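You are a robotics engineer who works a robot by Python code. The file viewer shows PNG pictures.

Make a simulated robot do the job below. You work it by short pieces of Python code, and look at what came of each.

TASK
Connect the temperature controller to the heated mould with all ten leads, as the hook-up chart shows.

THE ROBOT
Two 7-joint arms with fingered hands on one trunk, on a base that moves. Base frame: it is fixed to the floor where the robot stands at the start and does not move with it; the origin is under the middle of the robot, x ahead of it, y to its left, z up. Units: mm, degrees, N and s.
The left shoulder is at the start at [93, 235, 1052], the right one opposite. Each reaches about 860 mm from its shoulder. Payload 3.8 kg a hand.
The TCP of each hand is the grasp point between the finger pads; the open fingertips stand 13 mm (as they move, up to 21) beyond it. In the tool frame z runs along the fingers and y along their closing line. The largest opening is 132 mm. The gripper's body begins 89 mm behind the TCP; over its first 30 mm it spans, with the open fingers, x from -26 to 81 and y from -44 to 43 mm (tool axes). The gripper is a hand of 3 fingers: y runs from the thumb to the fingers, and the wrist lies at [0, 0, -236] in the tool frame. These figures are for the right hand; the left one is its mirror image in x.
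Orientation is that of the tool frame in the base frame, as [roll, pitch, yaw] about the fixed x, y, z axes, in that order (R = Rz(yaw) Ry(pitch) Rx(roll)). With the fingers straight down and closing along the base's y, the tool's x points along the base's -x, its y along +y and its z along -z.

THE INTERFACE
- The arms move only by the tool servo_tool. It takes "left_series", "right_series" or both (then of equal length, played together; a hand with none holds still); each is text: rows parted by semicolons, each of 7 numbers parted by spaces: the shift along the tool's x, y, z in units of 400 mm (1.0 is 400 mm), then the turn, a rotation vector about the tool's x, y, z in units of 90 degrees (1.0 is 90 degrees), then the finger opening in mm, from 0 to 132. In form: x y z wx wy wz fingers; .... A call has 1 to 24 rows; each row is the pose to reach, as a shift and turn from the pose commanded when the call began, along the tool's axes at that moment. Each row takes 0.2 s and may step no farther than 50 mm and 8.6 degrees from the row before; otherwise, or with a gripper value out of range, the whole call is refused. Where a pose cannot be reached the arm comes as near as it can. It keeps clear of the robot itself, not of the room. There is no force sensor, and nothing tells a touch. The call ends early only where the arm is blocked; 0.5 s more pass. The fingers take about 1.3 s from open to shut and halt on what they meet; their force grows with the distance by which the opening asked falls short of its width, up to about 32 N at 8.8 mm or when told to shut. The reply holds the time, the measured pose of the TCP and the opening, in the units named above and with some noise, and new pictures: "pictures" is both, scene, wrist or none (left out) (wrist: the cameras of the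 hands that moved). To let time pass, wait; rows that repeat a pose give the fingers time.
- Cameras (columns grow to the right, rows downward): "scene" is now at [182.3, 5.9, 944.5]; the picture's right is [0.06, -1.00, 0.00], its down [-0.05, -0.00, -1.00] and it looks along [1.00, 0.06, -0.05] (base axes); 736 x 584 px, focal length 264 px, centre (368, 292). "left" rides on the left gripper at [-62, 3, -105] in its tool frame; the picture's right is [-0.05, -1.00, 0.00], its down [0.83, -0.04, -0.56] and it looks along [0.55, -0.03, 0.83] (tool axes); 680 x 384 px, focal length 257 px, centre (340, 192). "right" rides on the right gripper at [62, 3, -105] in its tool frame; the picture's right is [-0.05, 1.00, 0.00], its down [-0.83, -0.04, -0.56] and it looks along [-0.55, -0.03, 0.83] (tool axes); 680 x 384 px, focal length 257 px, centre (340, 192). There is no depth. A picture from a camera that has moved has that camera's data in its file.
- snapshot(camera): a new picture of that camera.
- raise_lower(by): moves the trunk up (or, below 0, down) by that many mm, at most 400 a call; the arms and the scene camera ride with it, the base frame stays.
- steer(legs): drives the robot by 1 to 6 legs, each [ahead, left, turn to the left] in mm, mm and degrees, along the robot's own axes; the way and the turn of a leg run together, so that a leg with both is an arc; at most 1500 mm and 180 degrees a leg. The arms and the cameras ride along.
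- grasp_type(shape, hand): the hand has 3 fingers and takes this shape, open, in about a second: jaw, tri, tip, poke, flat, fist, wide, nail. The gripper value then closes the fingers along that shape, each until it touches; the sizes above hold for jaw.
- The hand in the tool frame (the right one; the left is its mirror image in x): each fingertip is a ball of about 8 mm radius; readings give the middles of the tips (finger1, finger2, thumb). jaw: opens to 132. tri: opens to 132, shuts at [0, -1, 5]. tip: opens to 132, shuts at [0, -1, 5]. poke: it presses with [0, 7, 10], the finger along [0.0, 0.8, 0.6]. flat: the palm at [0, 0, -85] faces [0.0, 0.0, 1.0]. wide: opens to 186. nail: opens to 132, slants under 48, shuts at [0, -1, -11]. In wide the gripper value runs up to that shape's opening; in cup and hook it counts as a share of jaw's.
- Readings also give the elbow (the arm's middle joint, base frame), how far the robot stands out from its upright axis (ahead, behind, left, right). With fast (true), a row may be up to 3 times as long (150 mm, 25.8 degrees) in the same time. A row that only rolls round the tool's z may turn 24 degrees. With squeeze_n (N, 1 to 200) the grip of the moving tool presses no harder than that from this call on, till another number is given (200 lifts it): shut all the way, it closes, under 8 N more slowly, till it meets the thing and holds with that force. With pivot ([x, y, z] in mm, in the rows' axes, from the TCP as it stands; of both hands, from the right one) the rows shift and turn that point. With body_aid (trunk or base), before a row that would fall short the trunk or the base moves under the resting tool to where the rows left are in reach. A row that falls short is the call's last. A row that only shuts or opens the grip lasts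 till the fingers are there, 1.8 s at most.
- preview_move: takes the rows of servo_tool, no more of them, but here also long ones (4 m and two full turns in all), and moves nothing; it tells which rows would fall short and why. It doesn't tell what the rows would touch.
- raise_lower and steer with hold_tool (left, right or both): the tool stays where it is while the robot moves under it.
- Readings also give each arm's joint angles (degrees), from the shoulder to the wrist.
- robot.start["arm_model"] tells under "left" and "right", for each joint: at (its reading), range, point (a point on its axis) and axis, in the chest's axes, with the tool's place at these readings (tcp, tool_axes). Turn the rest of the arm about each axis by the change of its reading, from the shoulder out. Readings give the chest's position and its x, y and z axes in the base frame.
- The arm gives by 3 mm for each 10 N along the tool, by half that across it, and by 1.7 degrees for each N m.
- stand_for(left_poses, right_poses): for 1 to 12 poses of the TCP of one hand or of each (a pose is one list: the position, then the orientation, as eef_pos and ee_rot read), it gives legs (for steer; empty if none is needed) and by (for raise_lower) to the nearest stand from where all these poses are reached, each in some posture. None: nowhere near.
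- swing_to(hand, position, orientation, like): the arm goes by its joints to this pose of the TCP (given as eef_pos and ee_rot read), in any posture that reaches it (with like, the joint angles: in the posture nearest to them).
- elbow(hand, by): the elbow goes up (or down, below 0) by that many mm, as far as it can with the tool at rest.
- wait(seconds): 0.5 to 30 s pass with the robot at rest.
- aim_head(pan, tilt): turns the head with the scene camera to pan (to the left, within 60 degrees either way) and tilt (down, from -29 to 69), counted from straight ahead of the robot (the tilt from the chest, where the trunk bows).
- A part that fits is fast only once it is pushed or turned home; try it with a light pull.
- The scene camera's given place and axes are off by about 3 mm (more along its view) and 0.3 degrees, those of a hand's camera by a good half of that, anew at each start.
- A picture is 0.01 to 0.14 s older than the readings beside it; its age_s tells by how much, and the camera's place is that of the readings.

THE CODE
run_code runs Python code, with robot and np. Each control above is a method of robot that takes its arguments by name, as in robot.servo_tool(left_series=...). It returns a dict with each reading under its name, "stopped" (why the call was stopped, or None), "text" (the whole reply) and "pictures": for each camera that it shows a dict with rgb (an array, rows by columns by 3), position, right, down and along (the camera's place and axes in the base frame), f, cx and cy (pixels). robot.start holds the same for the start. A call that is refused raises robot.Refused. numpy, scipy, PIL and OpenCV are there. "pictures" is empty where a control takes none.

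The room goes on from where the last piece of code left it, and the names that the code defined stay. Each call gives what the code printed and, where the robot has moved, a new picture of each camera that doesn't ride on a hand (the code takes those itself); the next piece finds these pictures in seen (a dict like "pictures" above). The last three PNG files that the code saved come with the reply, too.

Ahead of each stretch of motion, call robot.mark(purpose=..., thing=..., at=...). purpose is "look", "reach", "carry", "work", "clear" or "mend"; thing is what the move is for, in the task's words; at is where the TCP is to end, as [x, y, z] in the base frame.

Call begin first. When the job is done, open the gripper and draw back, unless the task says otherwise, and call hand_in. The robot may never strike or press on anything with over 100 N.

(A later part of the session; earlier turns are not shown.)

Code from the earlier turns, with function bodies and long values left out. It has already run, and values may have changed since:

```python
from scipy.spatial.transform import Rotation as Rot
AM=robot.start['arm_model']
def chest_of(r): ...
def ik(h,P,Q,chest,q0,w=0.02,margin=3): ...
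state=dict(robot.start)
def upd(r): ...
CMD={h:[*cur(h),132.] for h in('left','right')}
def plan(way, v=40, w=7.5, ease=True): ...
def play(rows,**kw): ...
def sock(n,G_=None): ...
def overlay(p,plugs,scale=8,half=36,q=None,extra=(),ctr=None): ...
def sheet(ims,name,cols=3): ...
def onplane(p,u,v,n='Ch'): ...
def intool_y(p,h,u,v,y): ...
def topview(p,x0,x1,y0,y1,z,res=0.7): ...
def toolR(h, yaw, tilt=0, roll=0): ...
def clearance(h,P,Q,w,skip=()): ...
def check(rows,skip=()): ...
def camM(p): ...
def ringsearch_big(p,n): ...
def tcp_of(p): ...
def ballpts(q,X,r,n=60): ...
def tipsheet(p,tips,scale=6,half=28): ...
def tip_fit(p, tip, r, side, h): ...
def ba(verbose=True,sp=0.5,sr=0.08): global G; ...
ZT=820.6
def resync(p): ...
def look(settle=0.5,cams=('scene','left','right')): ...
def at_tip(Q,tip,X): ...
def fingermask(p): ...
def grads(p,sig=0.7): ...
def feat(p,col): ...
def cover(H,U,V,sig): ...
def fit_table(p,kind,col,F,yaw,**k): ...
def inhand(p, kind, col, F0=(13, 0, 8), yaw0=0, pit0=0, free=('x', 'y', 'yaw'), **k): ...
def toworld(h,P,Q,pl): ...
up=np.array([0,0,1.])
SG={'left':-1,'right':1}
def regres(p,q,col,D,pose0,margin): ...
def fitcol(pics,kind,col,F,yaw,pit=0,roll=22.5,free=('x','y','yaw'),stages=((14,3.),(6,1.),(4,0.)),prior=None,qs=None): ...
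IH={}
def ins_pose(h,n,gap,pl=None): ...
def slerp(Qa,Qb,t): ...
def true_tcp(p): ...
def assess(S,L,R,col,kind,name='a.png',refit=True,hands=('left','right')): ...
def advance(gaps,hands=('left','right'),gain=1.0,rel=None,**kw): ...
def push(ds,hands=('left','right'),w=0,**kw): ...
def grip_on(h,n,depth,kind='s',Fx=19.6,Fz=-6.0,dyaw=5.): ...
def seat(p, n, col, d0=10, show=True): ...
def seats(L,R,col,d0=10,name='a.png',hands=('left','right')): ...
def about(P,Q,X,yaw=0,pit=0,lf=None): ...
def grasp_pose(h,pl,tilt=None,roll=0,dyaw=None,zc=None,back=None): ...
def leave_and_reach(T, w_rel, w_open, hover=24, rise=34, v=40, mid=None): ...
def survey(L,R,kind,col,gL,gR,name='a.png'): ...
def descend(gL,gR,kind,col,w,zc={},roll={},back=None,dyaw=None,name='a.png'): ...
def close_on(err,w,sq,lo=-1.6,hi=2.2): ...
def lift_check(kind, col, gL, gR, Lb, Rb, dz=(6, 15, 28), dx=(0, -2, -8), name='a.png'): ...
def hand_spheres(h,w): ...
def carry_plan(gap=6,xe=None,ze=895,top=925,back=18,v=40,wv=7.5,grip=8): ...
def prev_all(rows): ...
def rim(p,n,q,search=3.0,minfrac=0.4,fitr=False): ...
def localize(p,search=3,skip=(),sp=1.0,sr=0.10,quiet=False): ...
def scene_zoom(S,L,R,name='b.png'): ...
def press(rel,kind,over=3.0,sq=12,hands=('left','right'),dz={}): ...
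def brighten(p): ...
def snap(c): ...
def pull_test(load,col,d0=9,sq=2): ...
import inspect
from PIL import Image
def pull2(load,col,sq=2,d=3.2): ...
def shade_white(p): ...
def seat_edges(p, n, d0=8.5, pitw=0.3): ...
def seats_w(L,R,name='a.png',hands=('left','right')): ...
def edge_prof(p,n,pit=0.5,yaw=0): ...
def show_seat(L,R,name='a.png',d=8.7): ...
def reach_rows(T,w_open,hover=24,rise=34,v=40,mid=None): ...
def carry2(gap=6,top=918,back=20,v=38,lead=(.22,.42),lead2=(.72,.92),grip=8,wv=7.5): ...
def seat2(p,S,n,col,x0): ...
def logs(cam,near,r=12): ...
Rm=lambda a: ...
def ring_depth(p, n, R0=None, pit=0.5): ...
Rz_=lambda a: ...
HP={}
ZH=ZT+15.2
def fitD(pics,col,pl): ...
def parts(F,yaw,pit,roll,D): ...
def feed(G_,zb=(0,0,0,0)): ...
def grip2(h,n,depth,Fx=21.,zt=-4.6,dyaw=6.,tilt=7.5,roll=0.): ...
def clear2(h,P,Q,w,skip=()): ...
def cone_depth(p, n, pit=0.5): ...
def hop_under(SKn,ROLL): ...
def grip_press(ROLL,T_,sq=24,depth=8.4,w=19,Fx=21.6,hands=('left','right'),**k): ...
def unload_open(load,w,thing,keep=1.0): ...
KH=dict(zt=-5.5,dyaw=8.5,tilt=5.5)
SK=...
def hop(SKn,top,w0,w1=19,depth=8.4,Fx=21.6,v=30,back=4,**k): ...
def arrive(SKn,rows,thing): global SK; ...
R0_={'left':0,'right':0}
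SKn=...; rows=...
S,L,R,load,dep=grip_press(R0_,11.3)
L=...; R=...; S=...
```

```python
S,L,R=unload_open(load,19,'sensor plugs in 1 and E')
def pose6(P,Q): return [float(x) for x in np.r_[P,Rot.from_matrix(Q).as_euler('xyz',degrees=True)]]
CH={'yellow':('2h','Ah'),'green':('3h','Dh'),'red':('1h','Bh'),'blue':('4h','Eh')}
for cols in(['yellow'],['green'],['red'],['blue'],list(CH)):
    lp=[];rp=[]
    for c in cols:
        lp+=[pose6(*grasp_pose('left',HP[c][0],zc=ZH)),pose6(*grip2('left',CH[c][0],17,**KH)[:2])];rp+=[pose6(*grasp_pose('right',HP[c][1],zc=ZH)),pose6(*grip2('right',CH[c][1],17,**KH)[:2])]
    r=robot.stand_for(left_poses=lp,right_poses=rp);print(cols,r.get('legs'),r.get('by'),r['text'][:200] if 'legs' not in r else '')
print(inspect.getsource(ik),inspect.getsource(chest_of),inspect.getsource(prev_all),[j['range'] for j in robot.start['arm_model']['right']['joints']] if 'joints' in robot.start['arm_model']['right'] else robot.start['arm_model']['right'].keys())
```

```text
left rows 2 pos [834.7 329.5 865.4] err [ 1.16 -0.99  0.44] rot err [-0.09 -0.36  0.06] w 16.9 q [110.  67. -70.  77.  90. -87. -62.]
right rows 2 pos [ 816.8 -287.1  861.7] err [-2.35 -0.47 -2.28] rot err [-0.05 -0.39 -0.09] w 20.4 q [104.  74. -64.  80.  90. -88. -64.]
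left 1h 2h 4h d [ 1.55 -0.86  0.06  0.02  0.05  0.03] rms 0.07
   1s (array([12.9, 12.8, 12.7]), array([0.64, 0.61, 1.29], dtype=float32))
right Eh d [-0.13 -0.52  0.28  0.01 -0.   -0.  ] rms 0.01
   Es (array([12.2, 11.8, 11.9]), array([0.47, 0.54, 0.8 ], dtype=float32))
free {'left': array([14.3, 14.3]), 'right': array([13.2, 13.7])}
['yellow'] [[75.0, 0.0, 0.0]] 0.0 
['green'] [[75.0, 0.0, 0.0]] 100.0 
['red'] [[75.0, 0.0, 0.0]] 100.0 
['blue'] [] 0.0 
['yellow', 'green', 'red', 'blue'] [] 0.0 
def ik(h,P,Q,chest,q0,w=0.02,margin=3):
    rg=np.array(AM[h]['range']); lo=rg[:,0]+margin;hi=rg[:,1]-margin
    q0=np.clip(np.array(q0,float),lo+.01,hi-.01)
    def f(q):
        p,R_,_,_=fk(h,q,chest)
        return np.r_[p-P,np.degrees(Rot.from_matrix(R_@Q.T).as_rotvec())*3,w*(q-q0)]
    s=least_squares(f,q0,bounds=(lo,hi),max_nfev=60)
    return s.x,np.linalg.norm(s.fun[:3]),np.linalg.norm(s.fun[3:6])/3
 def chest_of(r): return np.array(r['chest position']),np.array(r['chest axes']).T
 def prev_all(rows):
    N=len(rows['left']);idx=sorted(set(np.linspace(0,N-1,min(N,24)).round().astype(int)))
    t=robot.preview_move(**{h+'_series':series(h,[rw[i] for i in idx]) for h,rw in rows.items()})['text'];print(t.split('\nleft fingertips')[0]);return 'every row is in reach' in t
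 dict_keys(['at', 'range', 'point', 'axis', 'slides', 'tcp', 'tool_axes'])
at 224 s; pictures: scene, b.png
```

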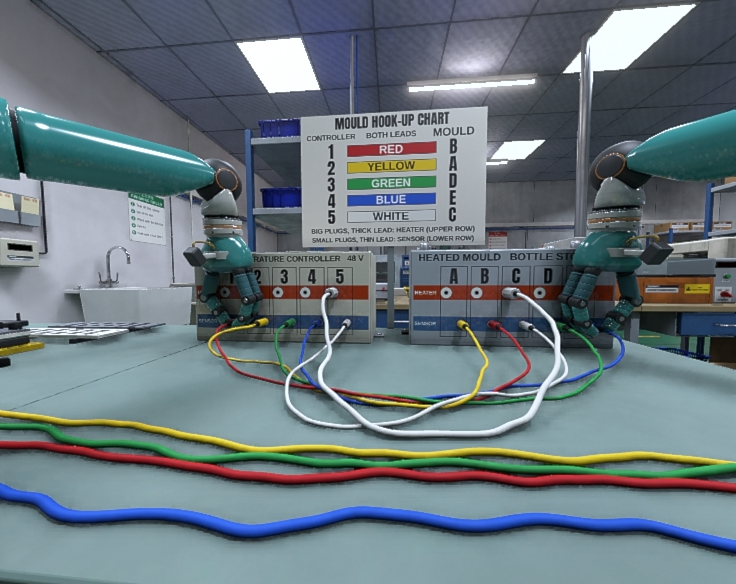

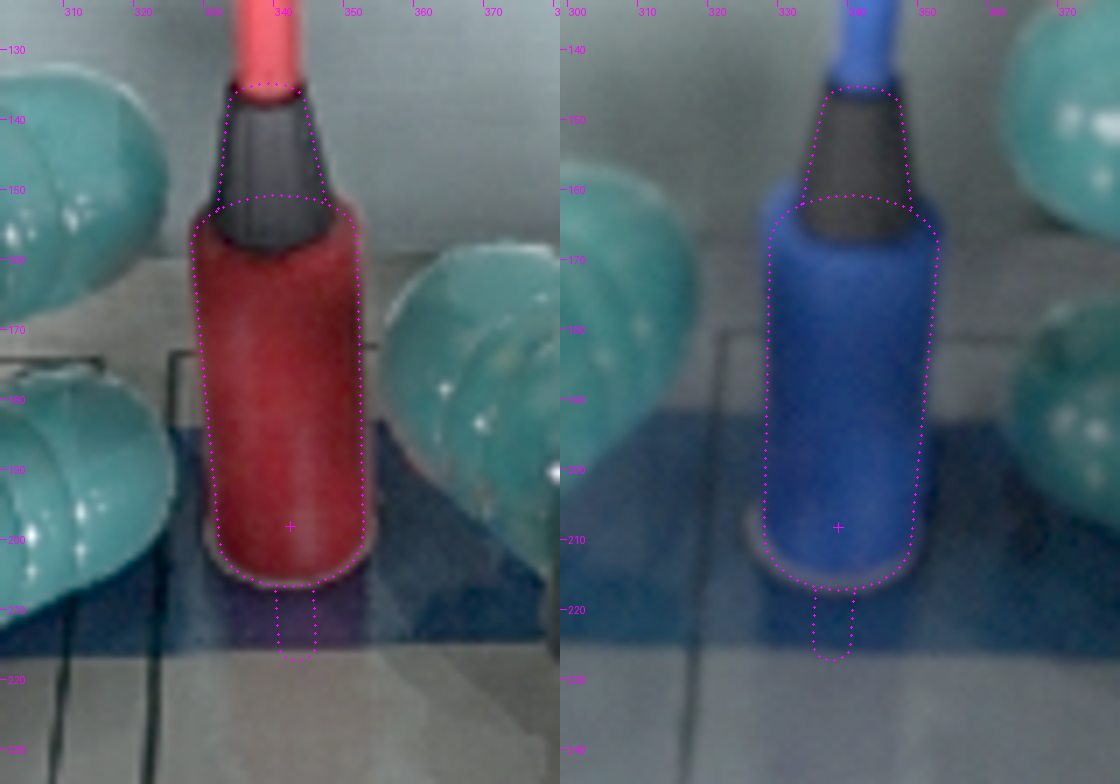

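```python
print(AM['right']['range'])
ch=chest_of(state)
for dx in(0,-30,-55):
    c=(ch[0]+[dx,0,0],ch[1])
    for col in CH:
        o=[]
        for i,h in enumerate(('left','right')):
            q0=np.array([100,100,-72,127,95,-84,48.]);q,e,er=ik(h,*grasp_pose(h,HP[col][i],zc=ZH),c,q0)
            q2,e2,er2=ik(h,*grip2(h,CH[col][i],17,**KH)[:2],c,[116,52,-68,70,91,-96,-52.])
            o.append('%s grasp %s e%.1f ins %s e%.1f'%(h[0],np.round(q).astype(int),e,np.round(q2).astype(int),e2))
        print(dx,col,*o)
```

```text
[[-66.0, 170.0], [-23.0, 147.0], [-147.0, 147.0], [2.0, 144.0], [-164.0, 164.0], [-115.0, 115.0], [-172.0, 172.0]]
0 yellow l grasp [ 99 109 -73 132  96 -80  44] e0.0 ins [115  62 -67  71  91 -96 -65] e0.0 r grasp [100 106 -72 136  96 -82  55] e0.0 ins [121  45 -69  68  89 -97 -48] e0.0
0 green l grasp [ 98 120 -78 129  97 -76  34] e0.0 ins [117  57 -67  71  90 -97 -59] e0.0 r grasp [ 75  89 -36 141  94 -98  71] e0.1 ins [115  65 -67  75  91 -96 -61] e0.0
0 red l grasp [ 96 110 -68 141  96 -80  50] e0.0 ins [114  67 -67  69  91 -96 -71] e0.0 r grasp [ 90 117 -65 141  97 -76  47] e0.1 ins [118  52 -68  72  90 -97 -51] e0.0
0 blue l grasp [ 33 144 -25 141 114 -45  31] e1.9 ins [119  51 -68  70  90 -97 -54] e0.0 r grasp [ 26 144 -14 141 119 -48  38] e9.2 ins [113  70 -66  73  92 -96 -67] e0.0
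-30 yellow l grasp [ 99 104 -72 126  95 -82  42] e0.0 ins [117  57 -68  59  89 -96 -71] e0.0 r grasp [100 102 -72 130  95 -84  53] e0.0 ins [122  40 -70  56  88 -96 -55] e0.0
-30 green l grasp [ 97 115 -76 123  97 -78  33] e0.0 ins [119  52 -69  59  89 -96 -66] e0.0 r grasp [104  92 -71 136  95 -87  67] e0.0 ins [116  59 -68  64  90 -96 -66] e0.0
-30 red l grasp [100 106 -72 135  95 -82  49] e0.0 ins [116  61 -68  57  90 -96 -77] e0.0 r grasp [ 99 112 -73 136  96 -79  46] e0.0 ins [120  48 -69  61  89 -96 -57] e0.0
-30 blue l grasp [ 99 116 -74 140  96 -78  42] e0.0 ins [120  46 -69  58  89 -96 -61] e0.0 r grasp [ 35 122 -10 141 103 -69  52] e0.2 ins [115  64 -67  62  90 -96 -72] e0.0
-55 yellow l grasp [100 101 -72 121  95 -84  41] e0.0 ins [119  51 -69  47  88 -95 -78] e0.0 r grasp [101  99 -72 125  95 -85  52] e0.0 ins [124  35 -71  42  88 -95 -62] e0.0
-55 green l grasp [ 97 111 -75 118  97 -79  33] e0.0 ins [121  46 -70  47  88 -95 -72] e0.0 r grasp [104  90 -71 131  95 -88  64] e0.0 ins [118  54 -69  53  89 -96 -72] e0.0
-55 red l grasp [100 102 -71 130  95 -83  47] e0.0 ins [118  54 -69  43  88 -95 -84] e0.0 r grasp [ 99 108 -73 131  96 -81  45] e0.0 ins [122  43 -70  49  88 -96 -64] e0.0
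-55 blue l grasp [ 99 112 -73 135  96 -79  41] e0.0 ins [122  40 -70  45  88 -95 -68] e0.0 r grasp [100 108 -72 139  96 -81  53] e0.0 ins [117  58 -69  51  89 -96 -78] e0.0
at 224 s; pictures: none, as the robot has not moved
```

```python
yL,yR=HP['yellow'][:2]
robot.mark(purpose='reach',thing='yellow heater lead: both plugs',at=[float(x) for x in grasp_pose('right',yR,zc=ZH)[0]])
rows={}
for h in SG:
    P0,Q0,w=CMD[h];nr=sock(SK[h])[1];rows[h]=[(P0-nr*a+up*z,Q0,20) for a,z in((2,11),(6,25),(14,36))]
play(rows,squeeze_n=200)
r=upd(robot.steer(legs=[[-48,0,0]]));print(r['stopped'],r['text'][:600])
S,L,R=look(0.2)
for p in(L,R): localize(p,search=4)
print({h:CMD[h][0] for h in SG})
```

```text
left rows 3 pos [822.2 331.5 902.3] err [1.57 0.68 1.45] rot err [0.03 0.09 0.09] w 20.6 q [112.  69. -68.  80.  91. -92. -60.]
right rows 3 pos [ 801.1 -287.   898.5] err [-2.84 -0.77 -0.67] rot err [-0.02 -0.1  -0.01] w 20.6 q [106.  77. -62.  83.  91. -92. -62.]
None t: 226.6
left_eef_pos: [773.3, 329.9, 901.7]
left_ee_rot: [-179.2, -7.3, -6.9]
left_width: 20.6
left_shape: jaw
left_fingertips: [[-12.0, 18.3, 5.0], [11.7, 17.4, 3.8], [0.1, -18.5, 3.8]]
left_joint angles: [112.0, 69.3, -67.8, 80.1, 91.2, -91.5, -60.2]
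left_elbow: [492.6, 481.9, 1094.6]
right_eef_pos: [754.4, -284.8, 897.5]
right_ee_rot: [-179.6, 7.1, -175.6]
right_width: 20.6
right_shape: jaw
right_fingertips: [[11.9, 18.0, 5.4], [-12.0, 18.2, 5.4], [0.6, -19.3, 4.1]]
right_joint angles: [105.9, 76.7, -62.5, 83.3, 91.3, -92.1, -62.5]
right_elbow: [460.5, -417.4, 1087.0]
trunk travel left (do
left 1h 2h 5h 5s d [ 1.66  0.61 -0.46 -0.    0.01  0.03] rms 0.11
right Bh Eh d [ 0.37  0.17  0.39  0.   -0.03 -0.05] rms 0.04
{'left': array([773.45, 328.62, 900.39]), 'right': array([ 755.06, -286.22,  897.94])}
at 227 s; pictures: scene
```

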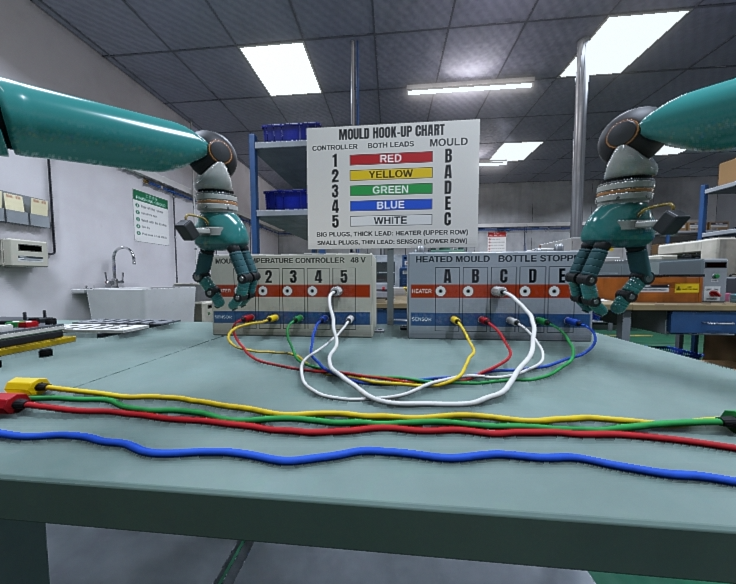

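```python
print(fit_table(S,'h','yellow',yL[0],yL[1],free=('x','y'))[0][:2])
T={'left':grasp_pose('left',yL,zc=ZH),'right':grasp_pose('right',yR,zc=ZH)};way={}
for h,(P1,Q1) in T.items():
    P0,Q0,w=CMD[h];H=P1+up*28;c=P0+(H-P0)*.5;c[2]=902;d=P0+(H-P0)*.93;d[2]=H[2]+14
    way[h]=[(c,slerp(Q0,Q1,.5),23),(d,slerp(Q0,Q1,.95),24),(H,Q1,24)]
rows=plan(way,v=[40,40,16]);check(rows)
if prev_all(rows):
    play(rows,squeeze_n=200);S,L,R=look(0.3);yL,yR=survey(L,R,'h','yellow',yL,yR)
    Image.fromarray(np.concatenate([L['rgb'],R['rgb']],0)).resize((1020,1152),Image.LANCZOS).save('b.png')
    sheet([topview(L,500,620,370,520,ZT+3,0.25),topview(R,490,610,-370,-220,ZT+3,0.25)],'c.png',2)
```

```text
(array([571.92, 438.36, 829.1 ]), np.float64(90.09169068672807))
left min clearance {'table': (np.float64(29.2), 15), 'ctl': (np.float64(68.9), 0), 'mould': (np.float64(279.5), 0), 'plugs': (np.float64(49.0), 0)}
right min clearance {'table': (np.float64(29.2), 15), 'ctl': (np.float64(326.1), 0), 'mould': (np.float64(74.4), 0), 'plugs': (np.float64(52.0), 0)}
every row is in reach
left rows 16 pos [571.6 420.  865.4] err [0.81 1.45 1.6 ] rot err [ 0.19 -0.11 -0.2 ] w 23.9 q [100. 103. -67. 122.  98. -88.  40.]
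right rows 16 pos [ 558.5 -289.4  863.6] err [-0.29  0.04 -0.2 ] rot err [-0.2  -0.1   0.34] w 23.7 q [ 99. 100. -63. 126.  99. -90.  52.]
left [571.42 439.07 829.1 ] 89.1 rms 0.12 | right [ 557.78 -310.13  829.1 ] -90.0 rms 0.11
at 230 s; pictures: scene, a.png, b.png, c.png
```

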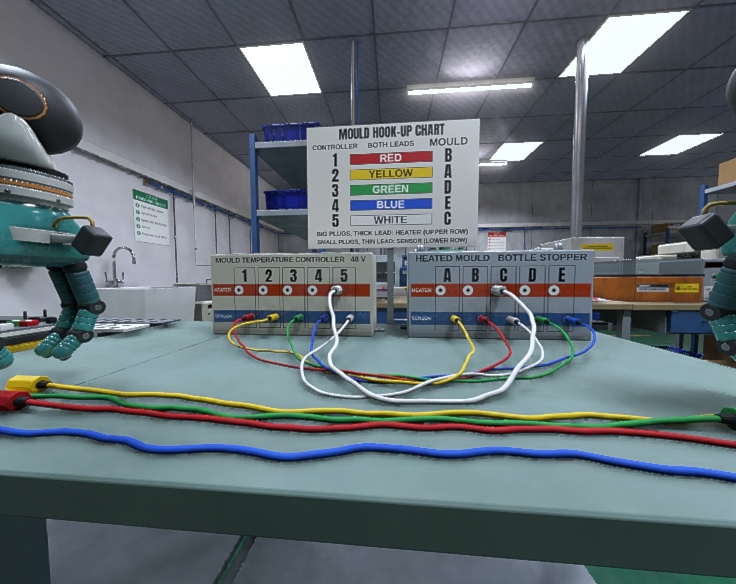

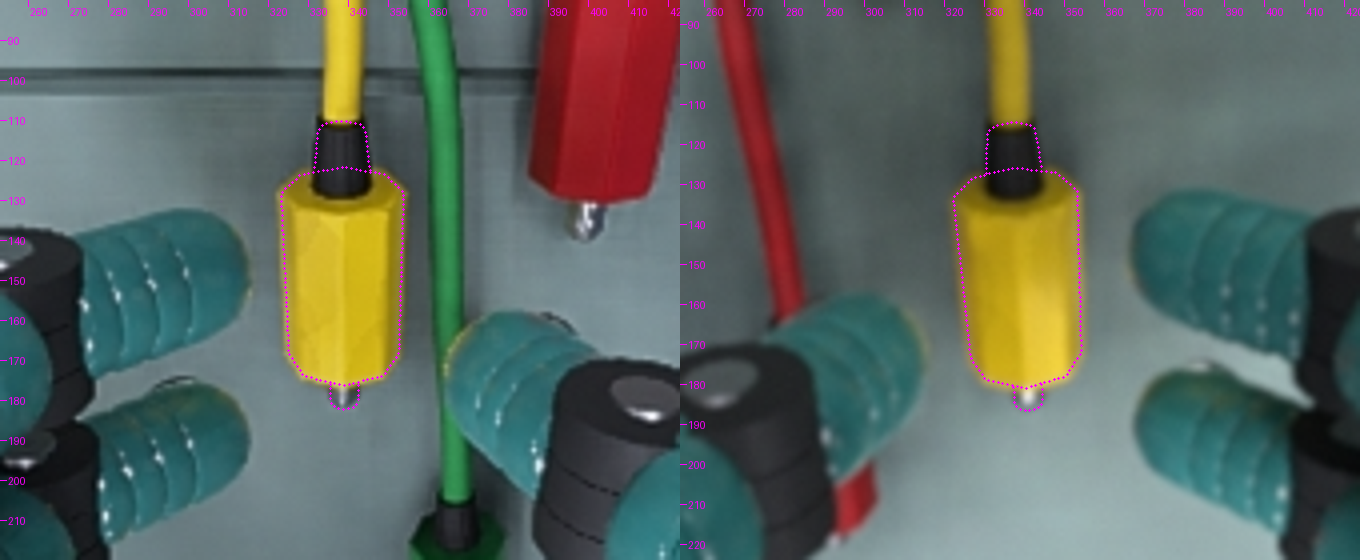

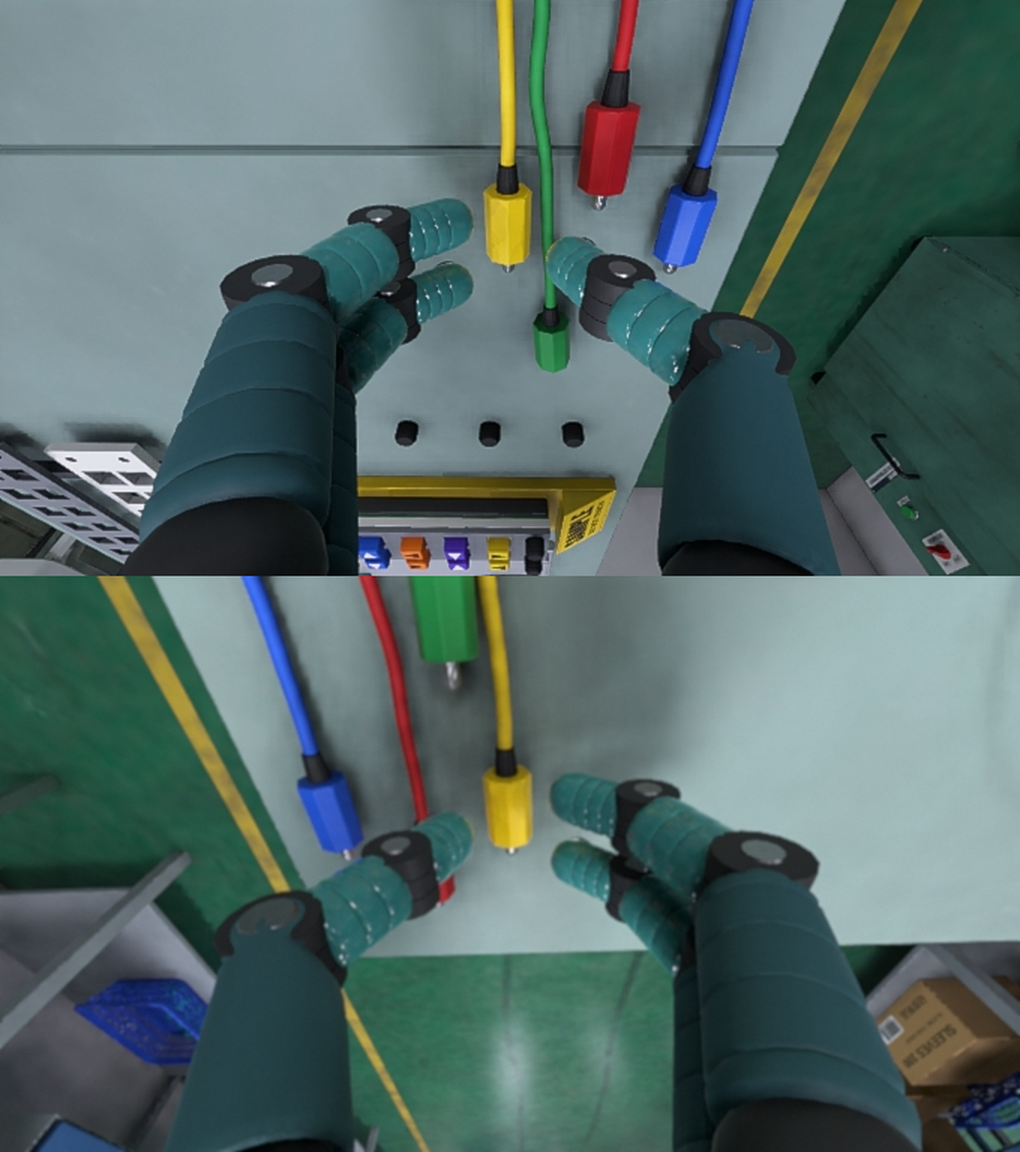

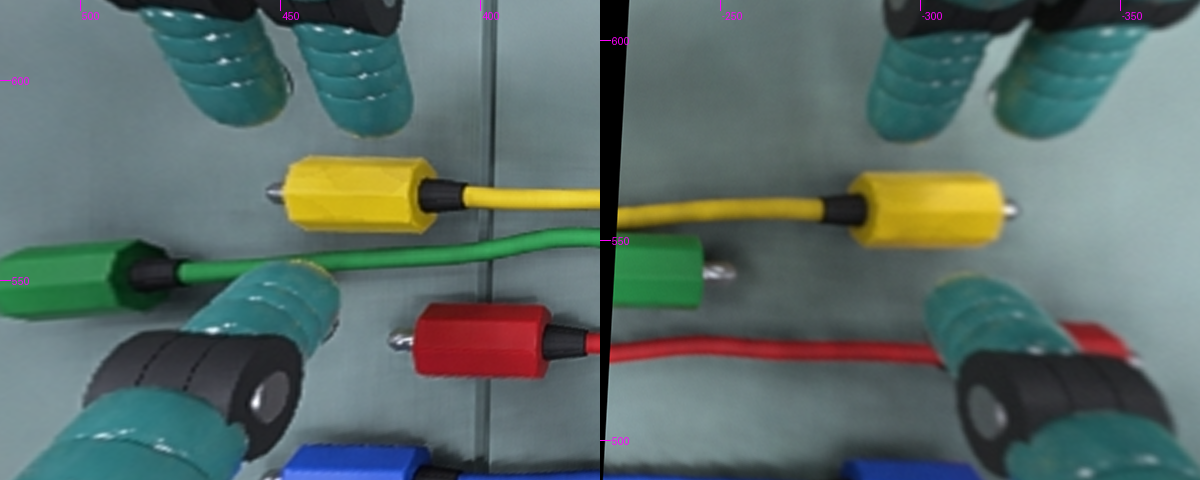

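```python
for s_ in(6,-6): 
    P,Q=grasp_pose('left',yL,zc=ZT+16.5,roll=s_);th=P+Q@[0,-16.5,4];fi=P+Q@[0,16.5,5];print(s_,th-[0,0,ZT],fi-[0,0,ZT])
    if th[2]>fi[2]+2: RL=s_
SK={'left':'2h','right':'Ah'}
yL,yR,err,L,R=descend(yL,yR,'h','yellow',24,zc={'left':ZT+16.5,'right':ZH},roll={'left':RL},name='b.png')
```

```text
6 [554.65 420.49  10.82] [587.44 417.45  13.26]
-6 [554.83 420.17  14.26] [587.46 417.75   9.83]
left rows 4 pos [571.4 418.9 837.5] err [-0.18  0.37  0.4 ] rot err [-0.31 -0.07  0.21] w 23.9 q [103.  98. -74. 117.  99. -89.  39.]
right rows 4 pos [ 556.9 -288.9  836.5] err [-0.85  0.74  0.7 ] rot err [ 0.07  0.4  -0.22] w 23.7 q [ 96. 100. -65. 127.  95. -86.  48.]
left [571.85 438.3  829.1 ] 89.2 rms 0.12 | right [ 557.79 -310.07  829.1 ] -90.2 rms 0.14
   left to go: along -0.1 across -0.1 up 0.6
   right to go: along 1.6 across 0.6 up -1.4
at 232 s; pictures: scene, b.png
```

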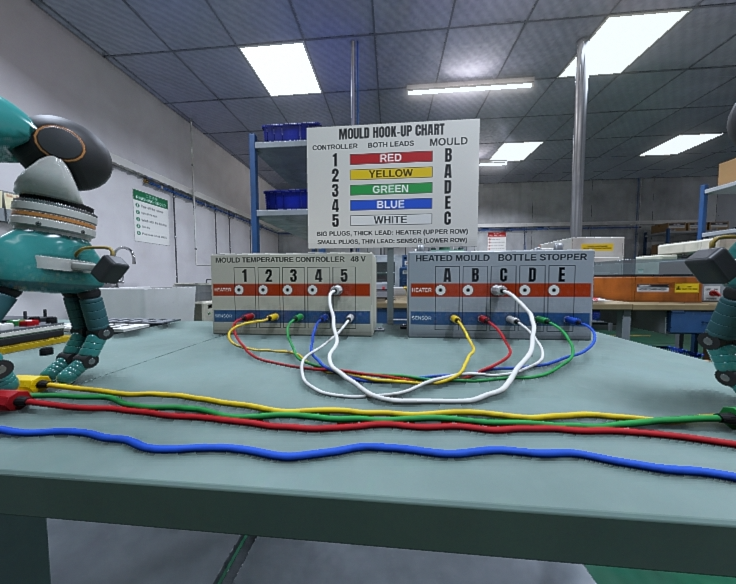

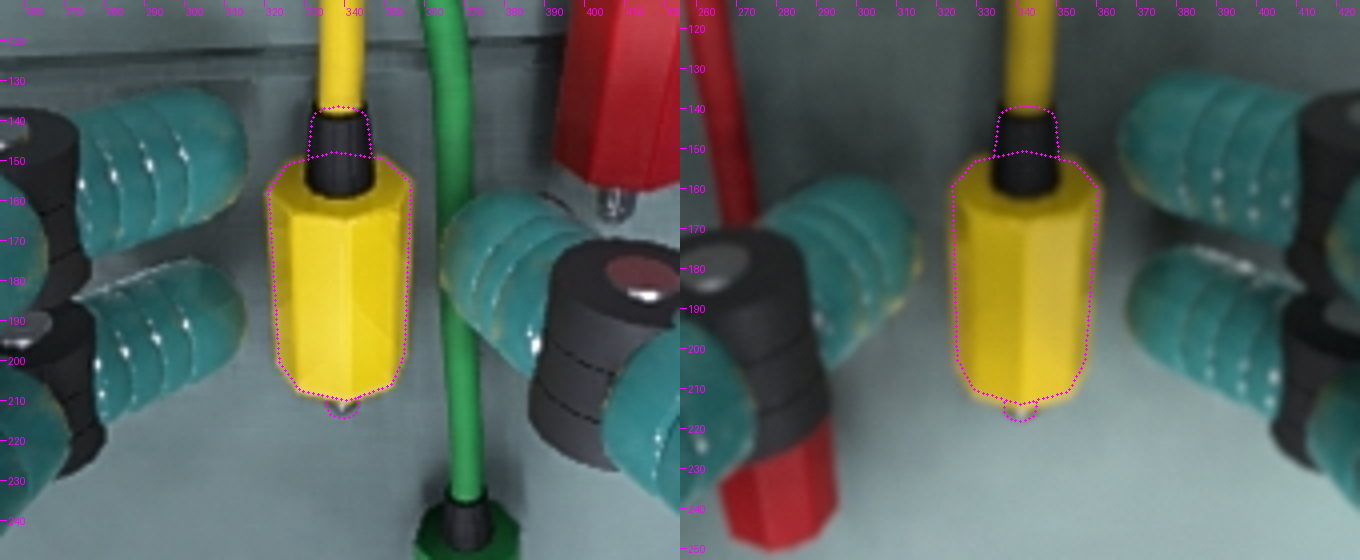

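```python
close_on(err,24,16,lo=-1.2,hi=2.2);S,L,R=look(0.1)
yL2,yR2=survey(L,R,'h','yellow',yL,yR,'b.png');print(state['left_fingertips'],state['right_fingertips'])
if min(state['left_width'],state['right_width'])>8 and max(state['left_width'],state['right_width'])<15:
    robot.mark(purpose='carry',thing='yellow heater lead to heater sockets 2 and A',at=[float(x) for x in sock('Ah')[0]-[22,0,-6]])
    S,L,R=lift_check('h','yellow',yL2,yR2,L,R,dz=(8,18,32),dx=(1,3,8))
```

```text
left rows 1 pos [571.2 418.8 837.5] err [-0.76  0.9   0.99] rot err [-0.09 -0.02 -0.01] w 9.9 q [103.  98. -74. 117.  99. -89.  39.]
right rows 1 pos [ 556.8 -289.1  836.6] err [-0.49 -1.1  -0.57] rot err [-0.07  0.18  0.04] w 9.5 q [ 96. 100. -65. 127.  96. -86.  48.]
left [569.52 438.64 829.1 ] 94.5 rms 0.13 | right [ 556.65 -310.19  829.1 ] -94.8 rms 0.12
[[-12.6, 10.9, 5.4], [11.9, 12.0, 6.5], [0.5, -14.4, 4.9]] [[11.5, 12.0, 5.1], [-11.6, 13.8, 6.1], [0.7, -13.8, 3.5]]
left on bench, in hand [19.88  3.04 -9.47] 8.7 -5.7
right on bench, in hand [ 21.23  -1.96 -10.01] -8.5 -4.8
left rows 3 pos [579.6 418.4 871. ] err [-0.23  0.59  2.48] rot err [-0.08  0.05  0.01] w 10.1 q [106.  98. -72. 115. 102. -94.  38.]
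right rows 3 pos [ 564.3 -289.   866.6] err [-0.91 -0.89 -2.67] rot err [-0.06  0.15 -0.05] w 9.6 q [ 98. 100. -62. 124.  99. -90.  47.]
[[-12.6, 10.9, 5.4], [11.5, 11.1, 4.5], [0.8, -13.6, 4.3]] [[11.5, 12.0, 5.1], [-11.6, 13.8, 6.1], [0.7, -13.8, 3.5]]
left lifted [19.98  2.76 -9.47] 8.4 -5.7 rms 0.10
right lifted [ 21.3   -1.8  -10.01] -7.8 -4.8 rms 0.11
at 235 s; pictures: scene, b.png, a.png
```

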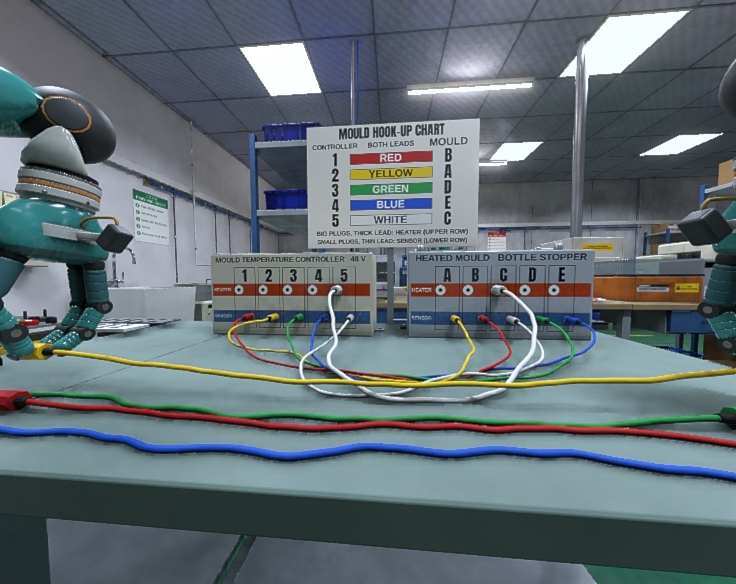

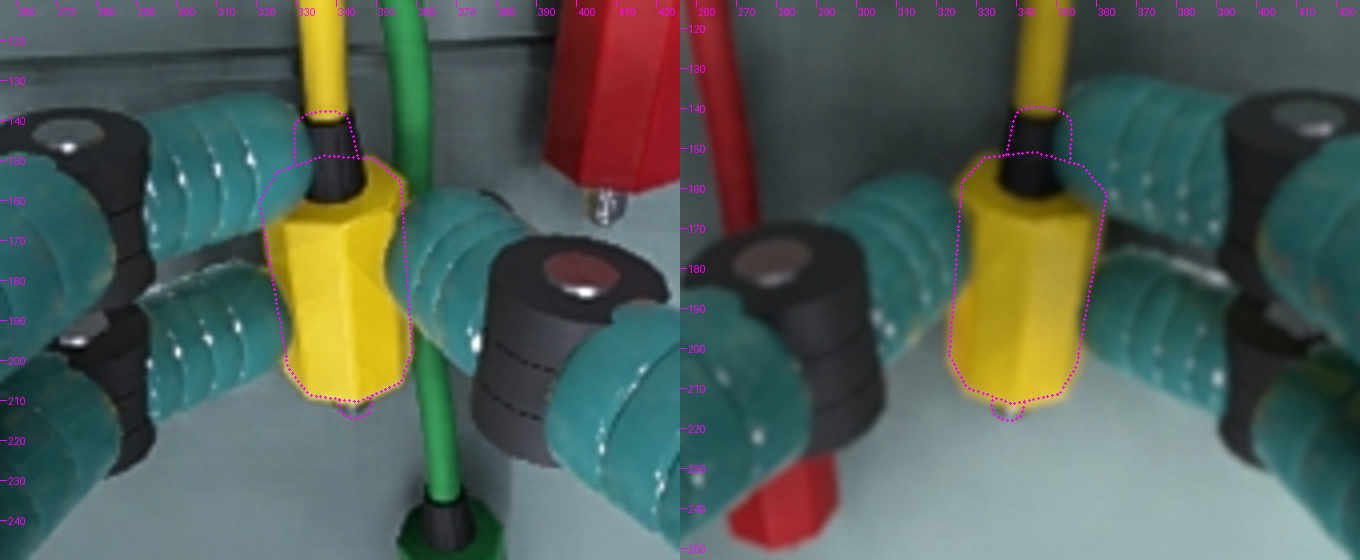

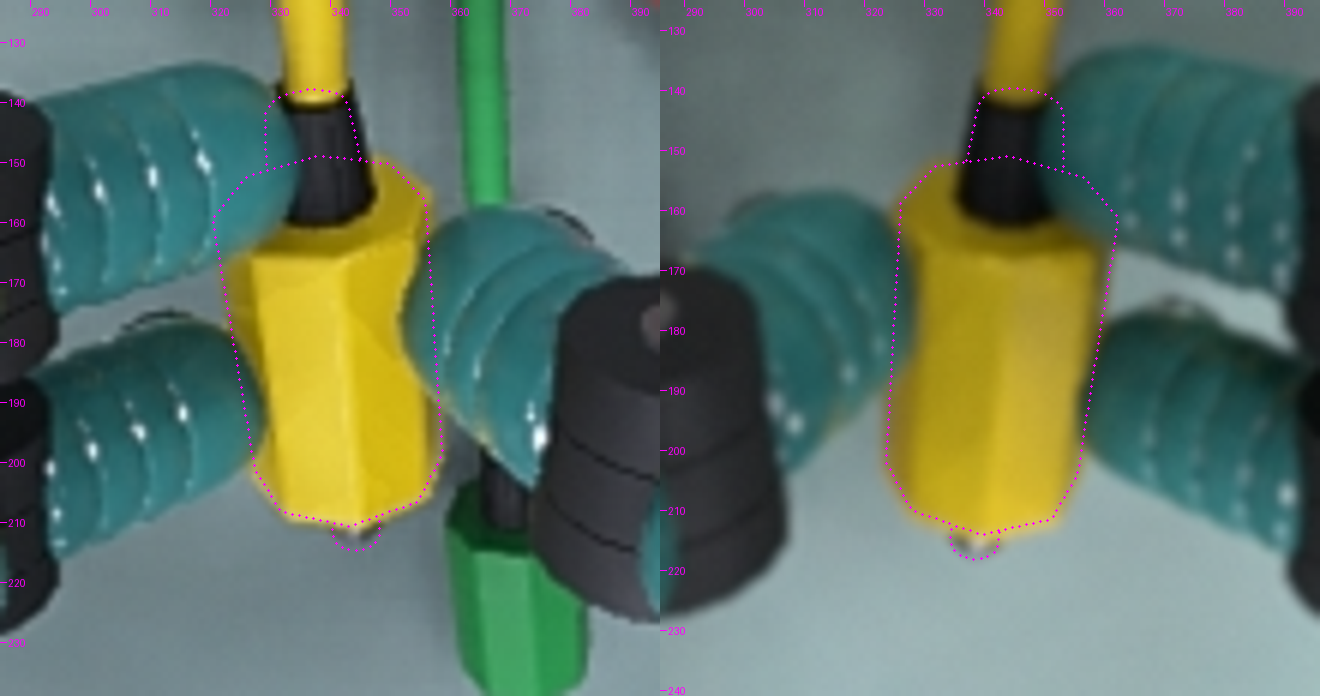

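```python
def carry3(top,lead,lead2,gap=6,back=18,v=40,qa=.28,qb=.8):
    way={}
    for h,n in SK.items():
        P0,Q0,_=CMD[h];P1,Q1=ins_pose(h,n,gap);nr=sock(n)[1];off=P1[2]-sock(n)[0][2];B=P1-nr*back;t=top[h]+off
        a=P0+(B-P0)*[*lead[h],0];a[2]=P0[2]+(t-P0[2])*0.92
        b=P0+(B-P0)*[*lead2[h],0];b[2]=t
        c=B.copy();c[2]=P1[2]+min(10,(t-P1[2])*.35)
        way[h]=[(a,slerp(Q0,Q1,qa),0),(b,slerp(Q0,Q1,qb),0),(c,Q1,0),(P1,Q1,0)]
    rows=plan(way,v=[v,v,v*.65,9]);worst={}
    for h in rows:
        for r in rows[h]:
            for k_,v_ in clear2(h,r[0],r[1],11).items(): worst[h[0]+k_]=min(v_,worst.get(h[0]+k_,999))
        print(h,np.round([r[0] for r in rows[h]]).astype(int).tolist())
    print(worst,'span',[int(np.linalg.norm(a[0]-b[0])) for a,b in zip(rows['left'],rows['right'])]);return rows
rows=carry3({'left':945,'right':958},{'left':(.42,.22),'right':(.42,.25)},{'left':(.84,.8),'right':(.84,.84)})
if prev_all(rows):
    play(rows);S,L,R=look(0.3);IH0=dict(IH);rel=assess(S,L,R,'yellow','h');scene_zoom(S,L,R)
```

```text
left [[595, 416, 885], [613, 412, 903], [631, 407, 921], [650, 402, 937], [667, 395, 945], [683, 388, 947], [697, 380, 949], [710, 371, 950], [722, 361, 951], [734, 351, 952], [746, 341, 952], [758, 332, 952], [770, 323, 951], [783, 313, 943], [794, 307, 935], [801, 306, 930], [808, 306, 927], [812, 306, 924], [815, 306, 922]]
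right [[582, -282, 887], [601, -272, 908], [620, -261, 929], [639, -248, 947], [657, -234, 958], [672, -217, 960], [687, -199, 962], [700, -178, 963], [712, -156, 964], [724, -135, 965], [736, -115, 966], [749, -97, 966], [762, -81, 963], [775, -64, 949], [785, -54, 936], [793, -53, 930], [799, -53, 927], [804, -53, 924], [807, -54, 923]]
{'lpanel': 18.7, 'rpanel': 19.7} span [697, 684, 668, 650, 629, 605, 578, 548, 517, 486, 456, 429, 403, 377, 361, 359, 359, 359, 359]
every row is in reach
left rows 19 pos [817.5 305.8 922.3] err [ 2.17  0.15 -0.13] rot err [-0.1   0.21 -0.17] w 10.2 q [116.  57. -65.  60.  88. -97. -70.]
right rows 19 pos [805.1 -53.8 921.6] err [-1.94 -0.22 -1.56] rot err [ 0.08 -0.21  0.06] w 9.5 q [120.  41. -67.  59.  87. -98. -53.]
left 2h 5h 5s d [ 0.41  0.25 -0.17  0.01  0.02  0.08] rms 0.11
   left in hand [20.42  3.27 -9.47] yaw 9.4 pit -5.7 moved [0.44 0.51 0.  ] rms 0.11 | tip (in,left,up) [-3.97 -0.39 -0.49] axis 0.8 -0.2
right 5s Ah Ch Cs Dh d [-0.78  0.8  -0.14 -0.03 -0.03  0.  ] rms 0.05
   right in hand [ 21.94  -1.37 -10.01] yaw -6.2 pit -4.8 moved [0.63 0.43 0.  ] rms 0.14 | tip (in,left,up) [-6.83  0.62 -0.29] axis 1.6 0.2
at 239 s; pictures: scene, a.png, b.png
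```

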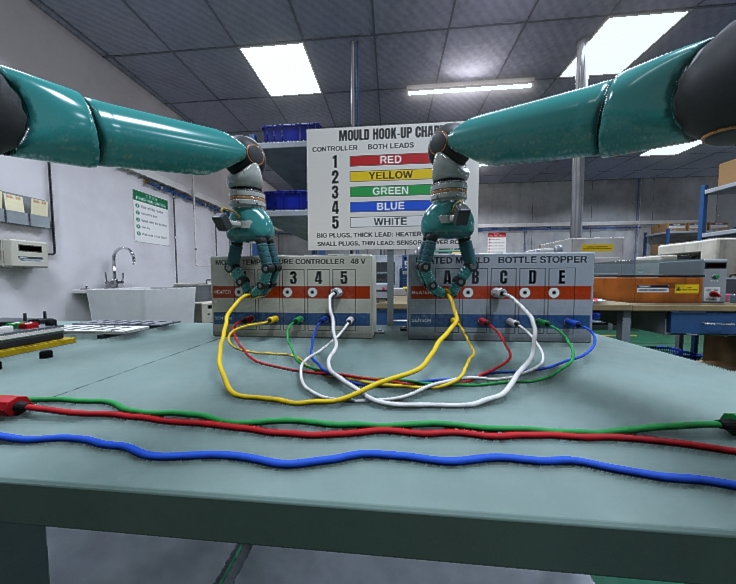

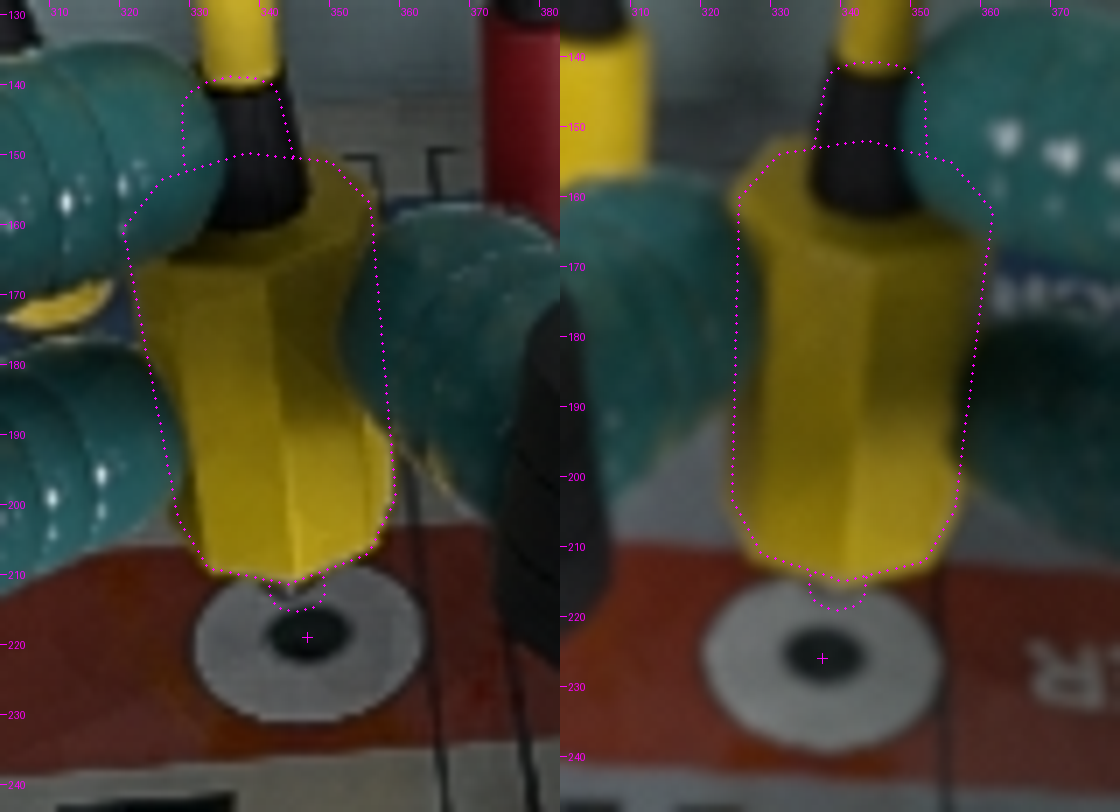

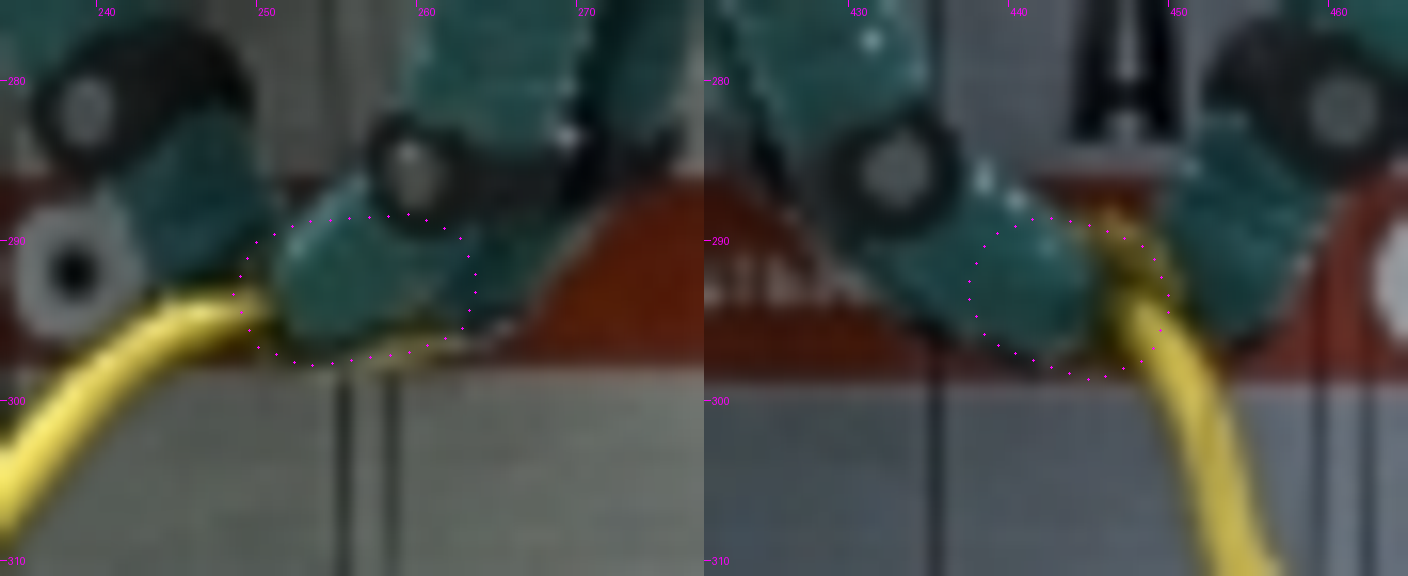

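```python
robot.mark(purpose='work',thing='yellow heater plugs into heater sockets 2 and A',at=[float(x) for x in ins_pose('right','Ah',-10)[0]])
def blend(a,b,t=.5): return (a[0]*(1-t)+b[0]*t,a[1]*(1-t)+b[1]*t)+tuple(b[2:])
for h in SG: IH[h]=blend(IH0[h],IH[h])
aim=feed({h:[-rel[h][0]*.55,0.5,-3,-6.5] for h in SG},zb=(0,0,.3,.6))
S,L,R=look(0.1);rel=assess(S,L,R,'yellow','h');load={h:(aim[h]-CMD[h][0])@sock(SK[h])[1] for h in aim};print(load)
```

```text
left rows 4 pos [825.5 305.9 923.1] err [-2.07  0.54  1.3 ] rot err [-0.03  0.29  0.33] w 10.2 q [116.  55. -65.  56.  87. -97. -73.]
right rows 4 pos [816.4 -53.7 922.9] err [-2.84  0.1   0.36] rot err [-0.14  0.28 -0.07] w 9.4 q [121.  38. -67.  52.  86. -98. -56.]
left 2h 5h 5s d [ 1.41 -0.54 -0.01  0.02  0.02  0.02] rms 0.07
   left in hand [20.62  3.47 -9.47] yaw 10.2 pit -5.7 moved [0.42 0.46 0.  ] rms 0.14 | tip (in,left,up) [ 4.56  0.98 -0.58] axis 1.5 -0.2
right Ah Ch Dh d [ 0.45  0.19  0.67 -0.01  0.04  0.03] rms 0.09
   right in hand [ 21.51  -1.63 -10.01] yaw -7.1 pit -4.8 moved [-0.11 -0.04  0.  ] rms 0.15 | tip (in,left,up) [3.84 0.41 0.15] axis -0.1 -0.3
{'left': np.float64(2.3929297509021743), 'right': np.float64(2.508507803740863)}
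at 240 s; pictures: scene, a.png
```

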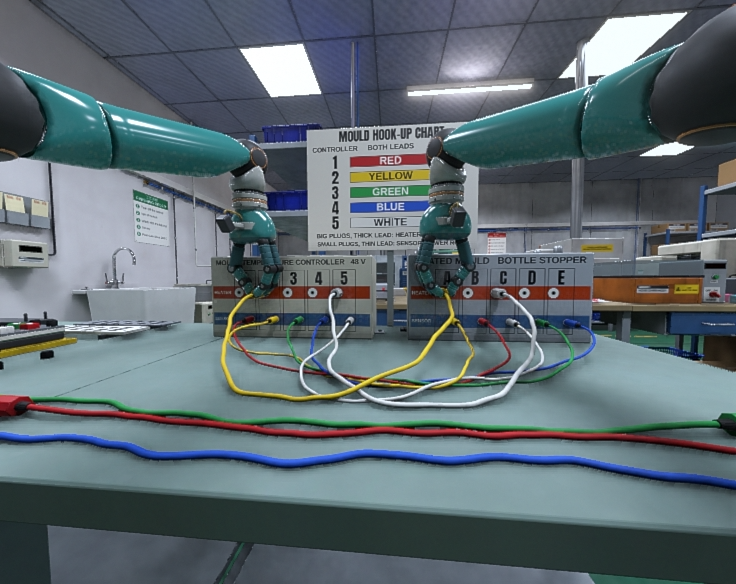

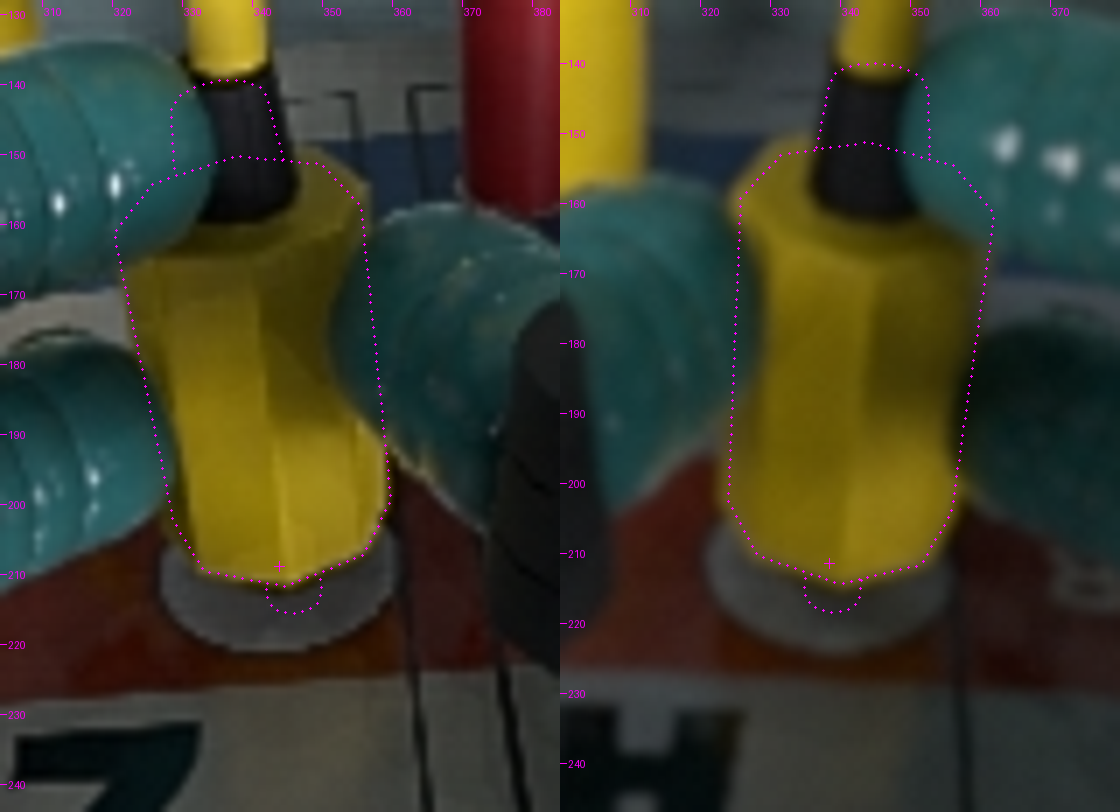

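```python
def press_h(rel,load,over=7.0,sq=22,dz=-0.5):
    rows={};aim={}
    for h in SG:
        X,nr,lf=sock(SK[h]);P,Q,_=CMD[h];c=-0.35*(rel[h][1]*lf+rel[h][2]*up)+up*dz;T_=10.9-rel[h][0]+over-load[h]
        rows[h]=[(P+nr*T_*t+c*min(1,t*2.5),Q,0) for t in(.22,.48,.74,.92,1)];aim[h]=P+nr*(T_+load[h])
    play(rows,squeeze_n=sq)
    S,L,R=look(0.1);show_seat(L,R,d=10.5);load={h:(aim[h]-CMD[h][0])@sock(SK[h])[1] for h in aim};dep={p['cam']:cone_depth(p,SK[p['cam']]) for p in(L,R)}
    print('load',load,'depth',dep,{h:clear2(h,CMD[h][0],CMD[h][1],10,(SK[h],)) for h in SG});return S,L,R,load,dep
S,L,R,load,dep=press_h(rel,load)
```

```text
left rows 5 pos [830.9 304.9 923.4] err [-5.23 -0.15  1.8 ] rot err [0.12 0.24 0.04] w 10.0 q [117.  53. -66.  51.  86. -97. -75.]
right rows 5 pos [823.8 -52.9 923.3] err [-4.49  0.7   0.39] rot err [-0.11  0.28 -0.  ] w 9.6 q [122.  36. -67.  46.  86. -98. -59.]
left 1h 4h 5h 5s d [2.49 0.31 0.33 0.   0.02 0.  ] rms 0.12
   2h (array([11. ,  8.8,  8.2]), array([1.14, 0.95, 2.35], dtype=float32))
right 5s Bh Ch Dh d [-0.42  0.42  1.13  0.   -0.07 -0.08] rms 0.17
   Ah (array([11.4,  9.3,  9.2]), array([0.96, 0.86, 1.15], dtype=float32))
load {'left': np.float64(7.271545790328707), 'right': np.float64(6.852774945891837)} depth {'left': array([10.3,  9.7]), 'right': array([10.8, 10.8])} {'left': {'panel': 2.7}, 'right': {'panel': 2.5}}
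at 241 s; pictures: scene, a.png
```

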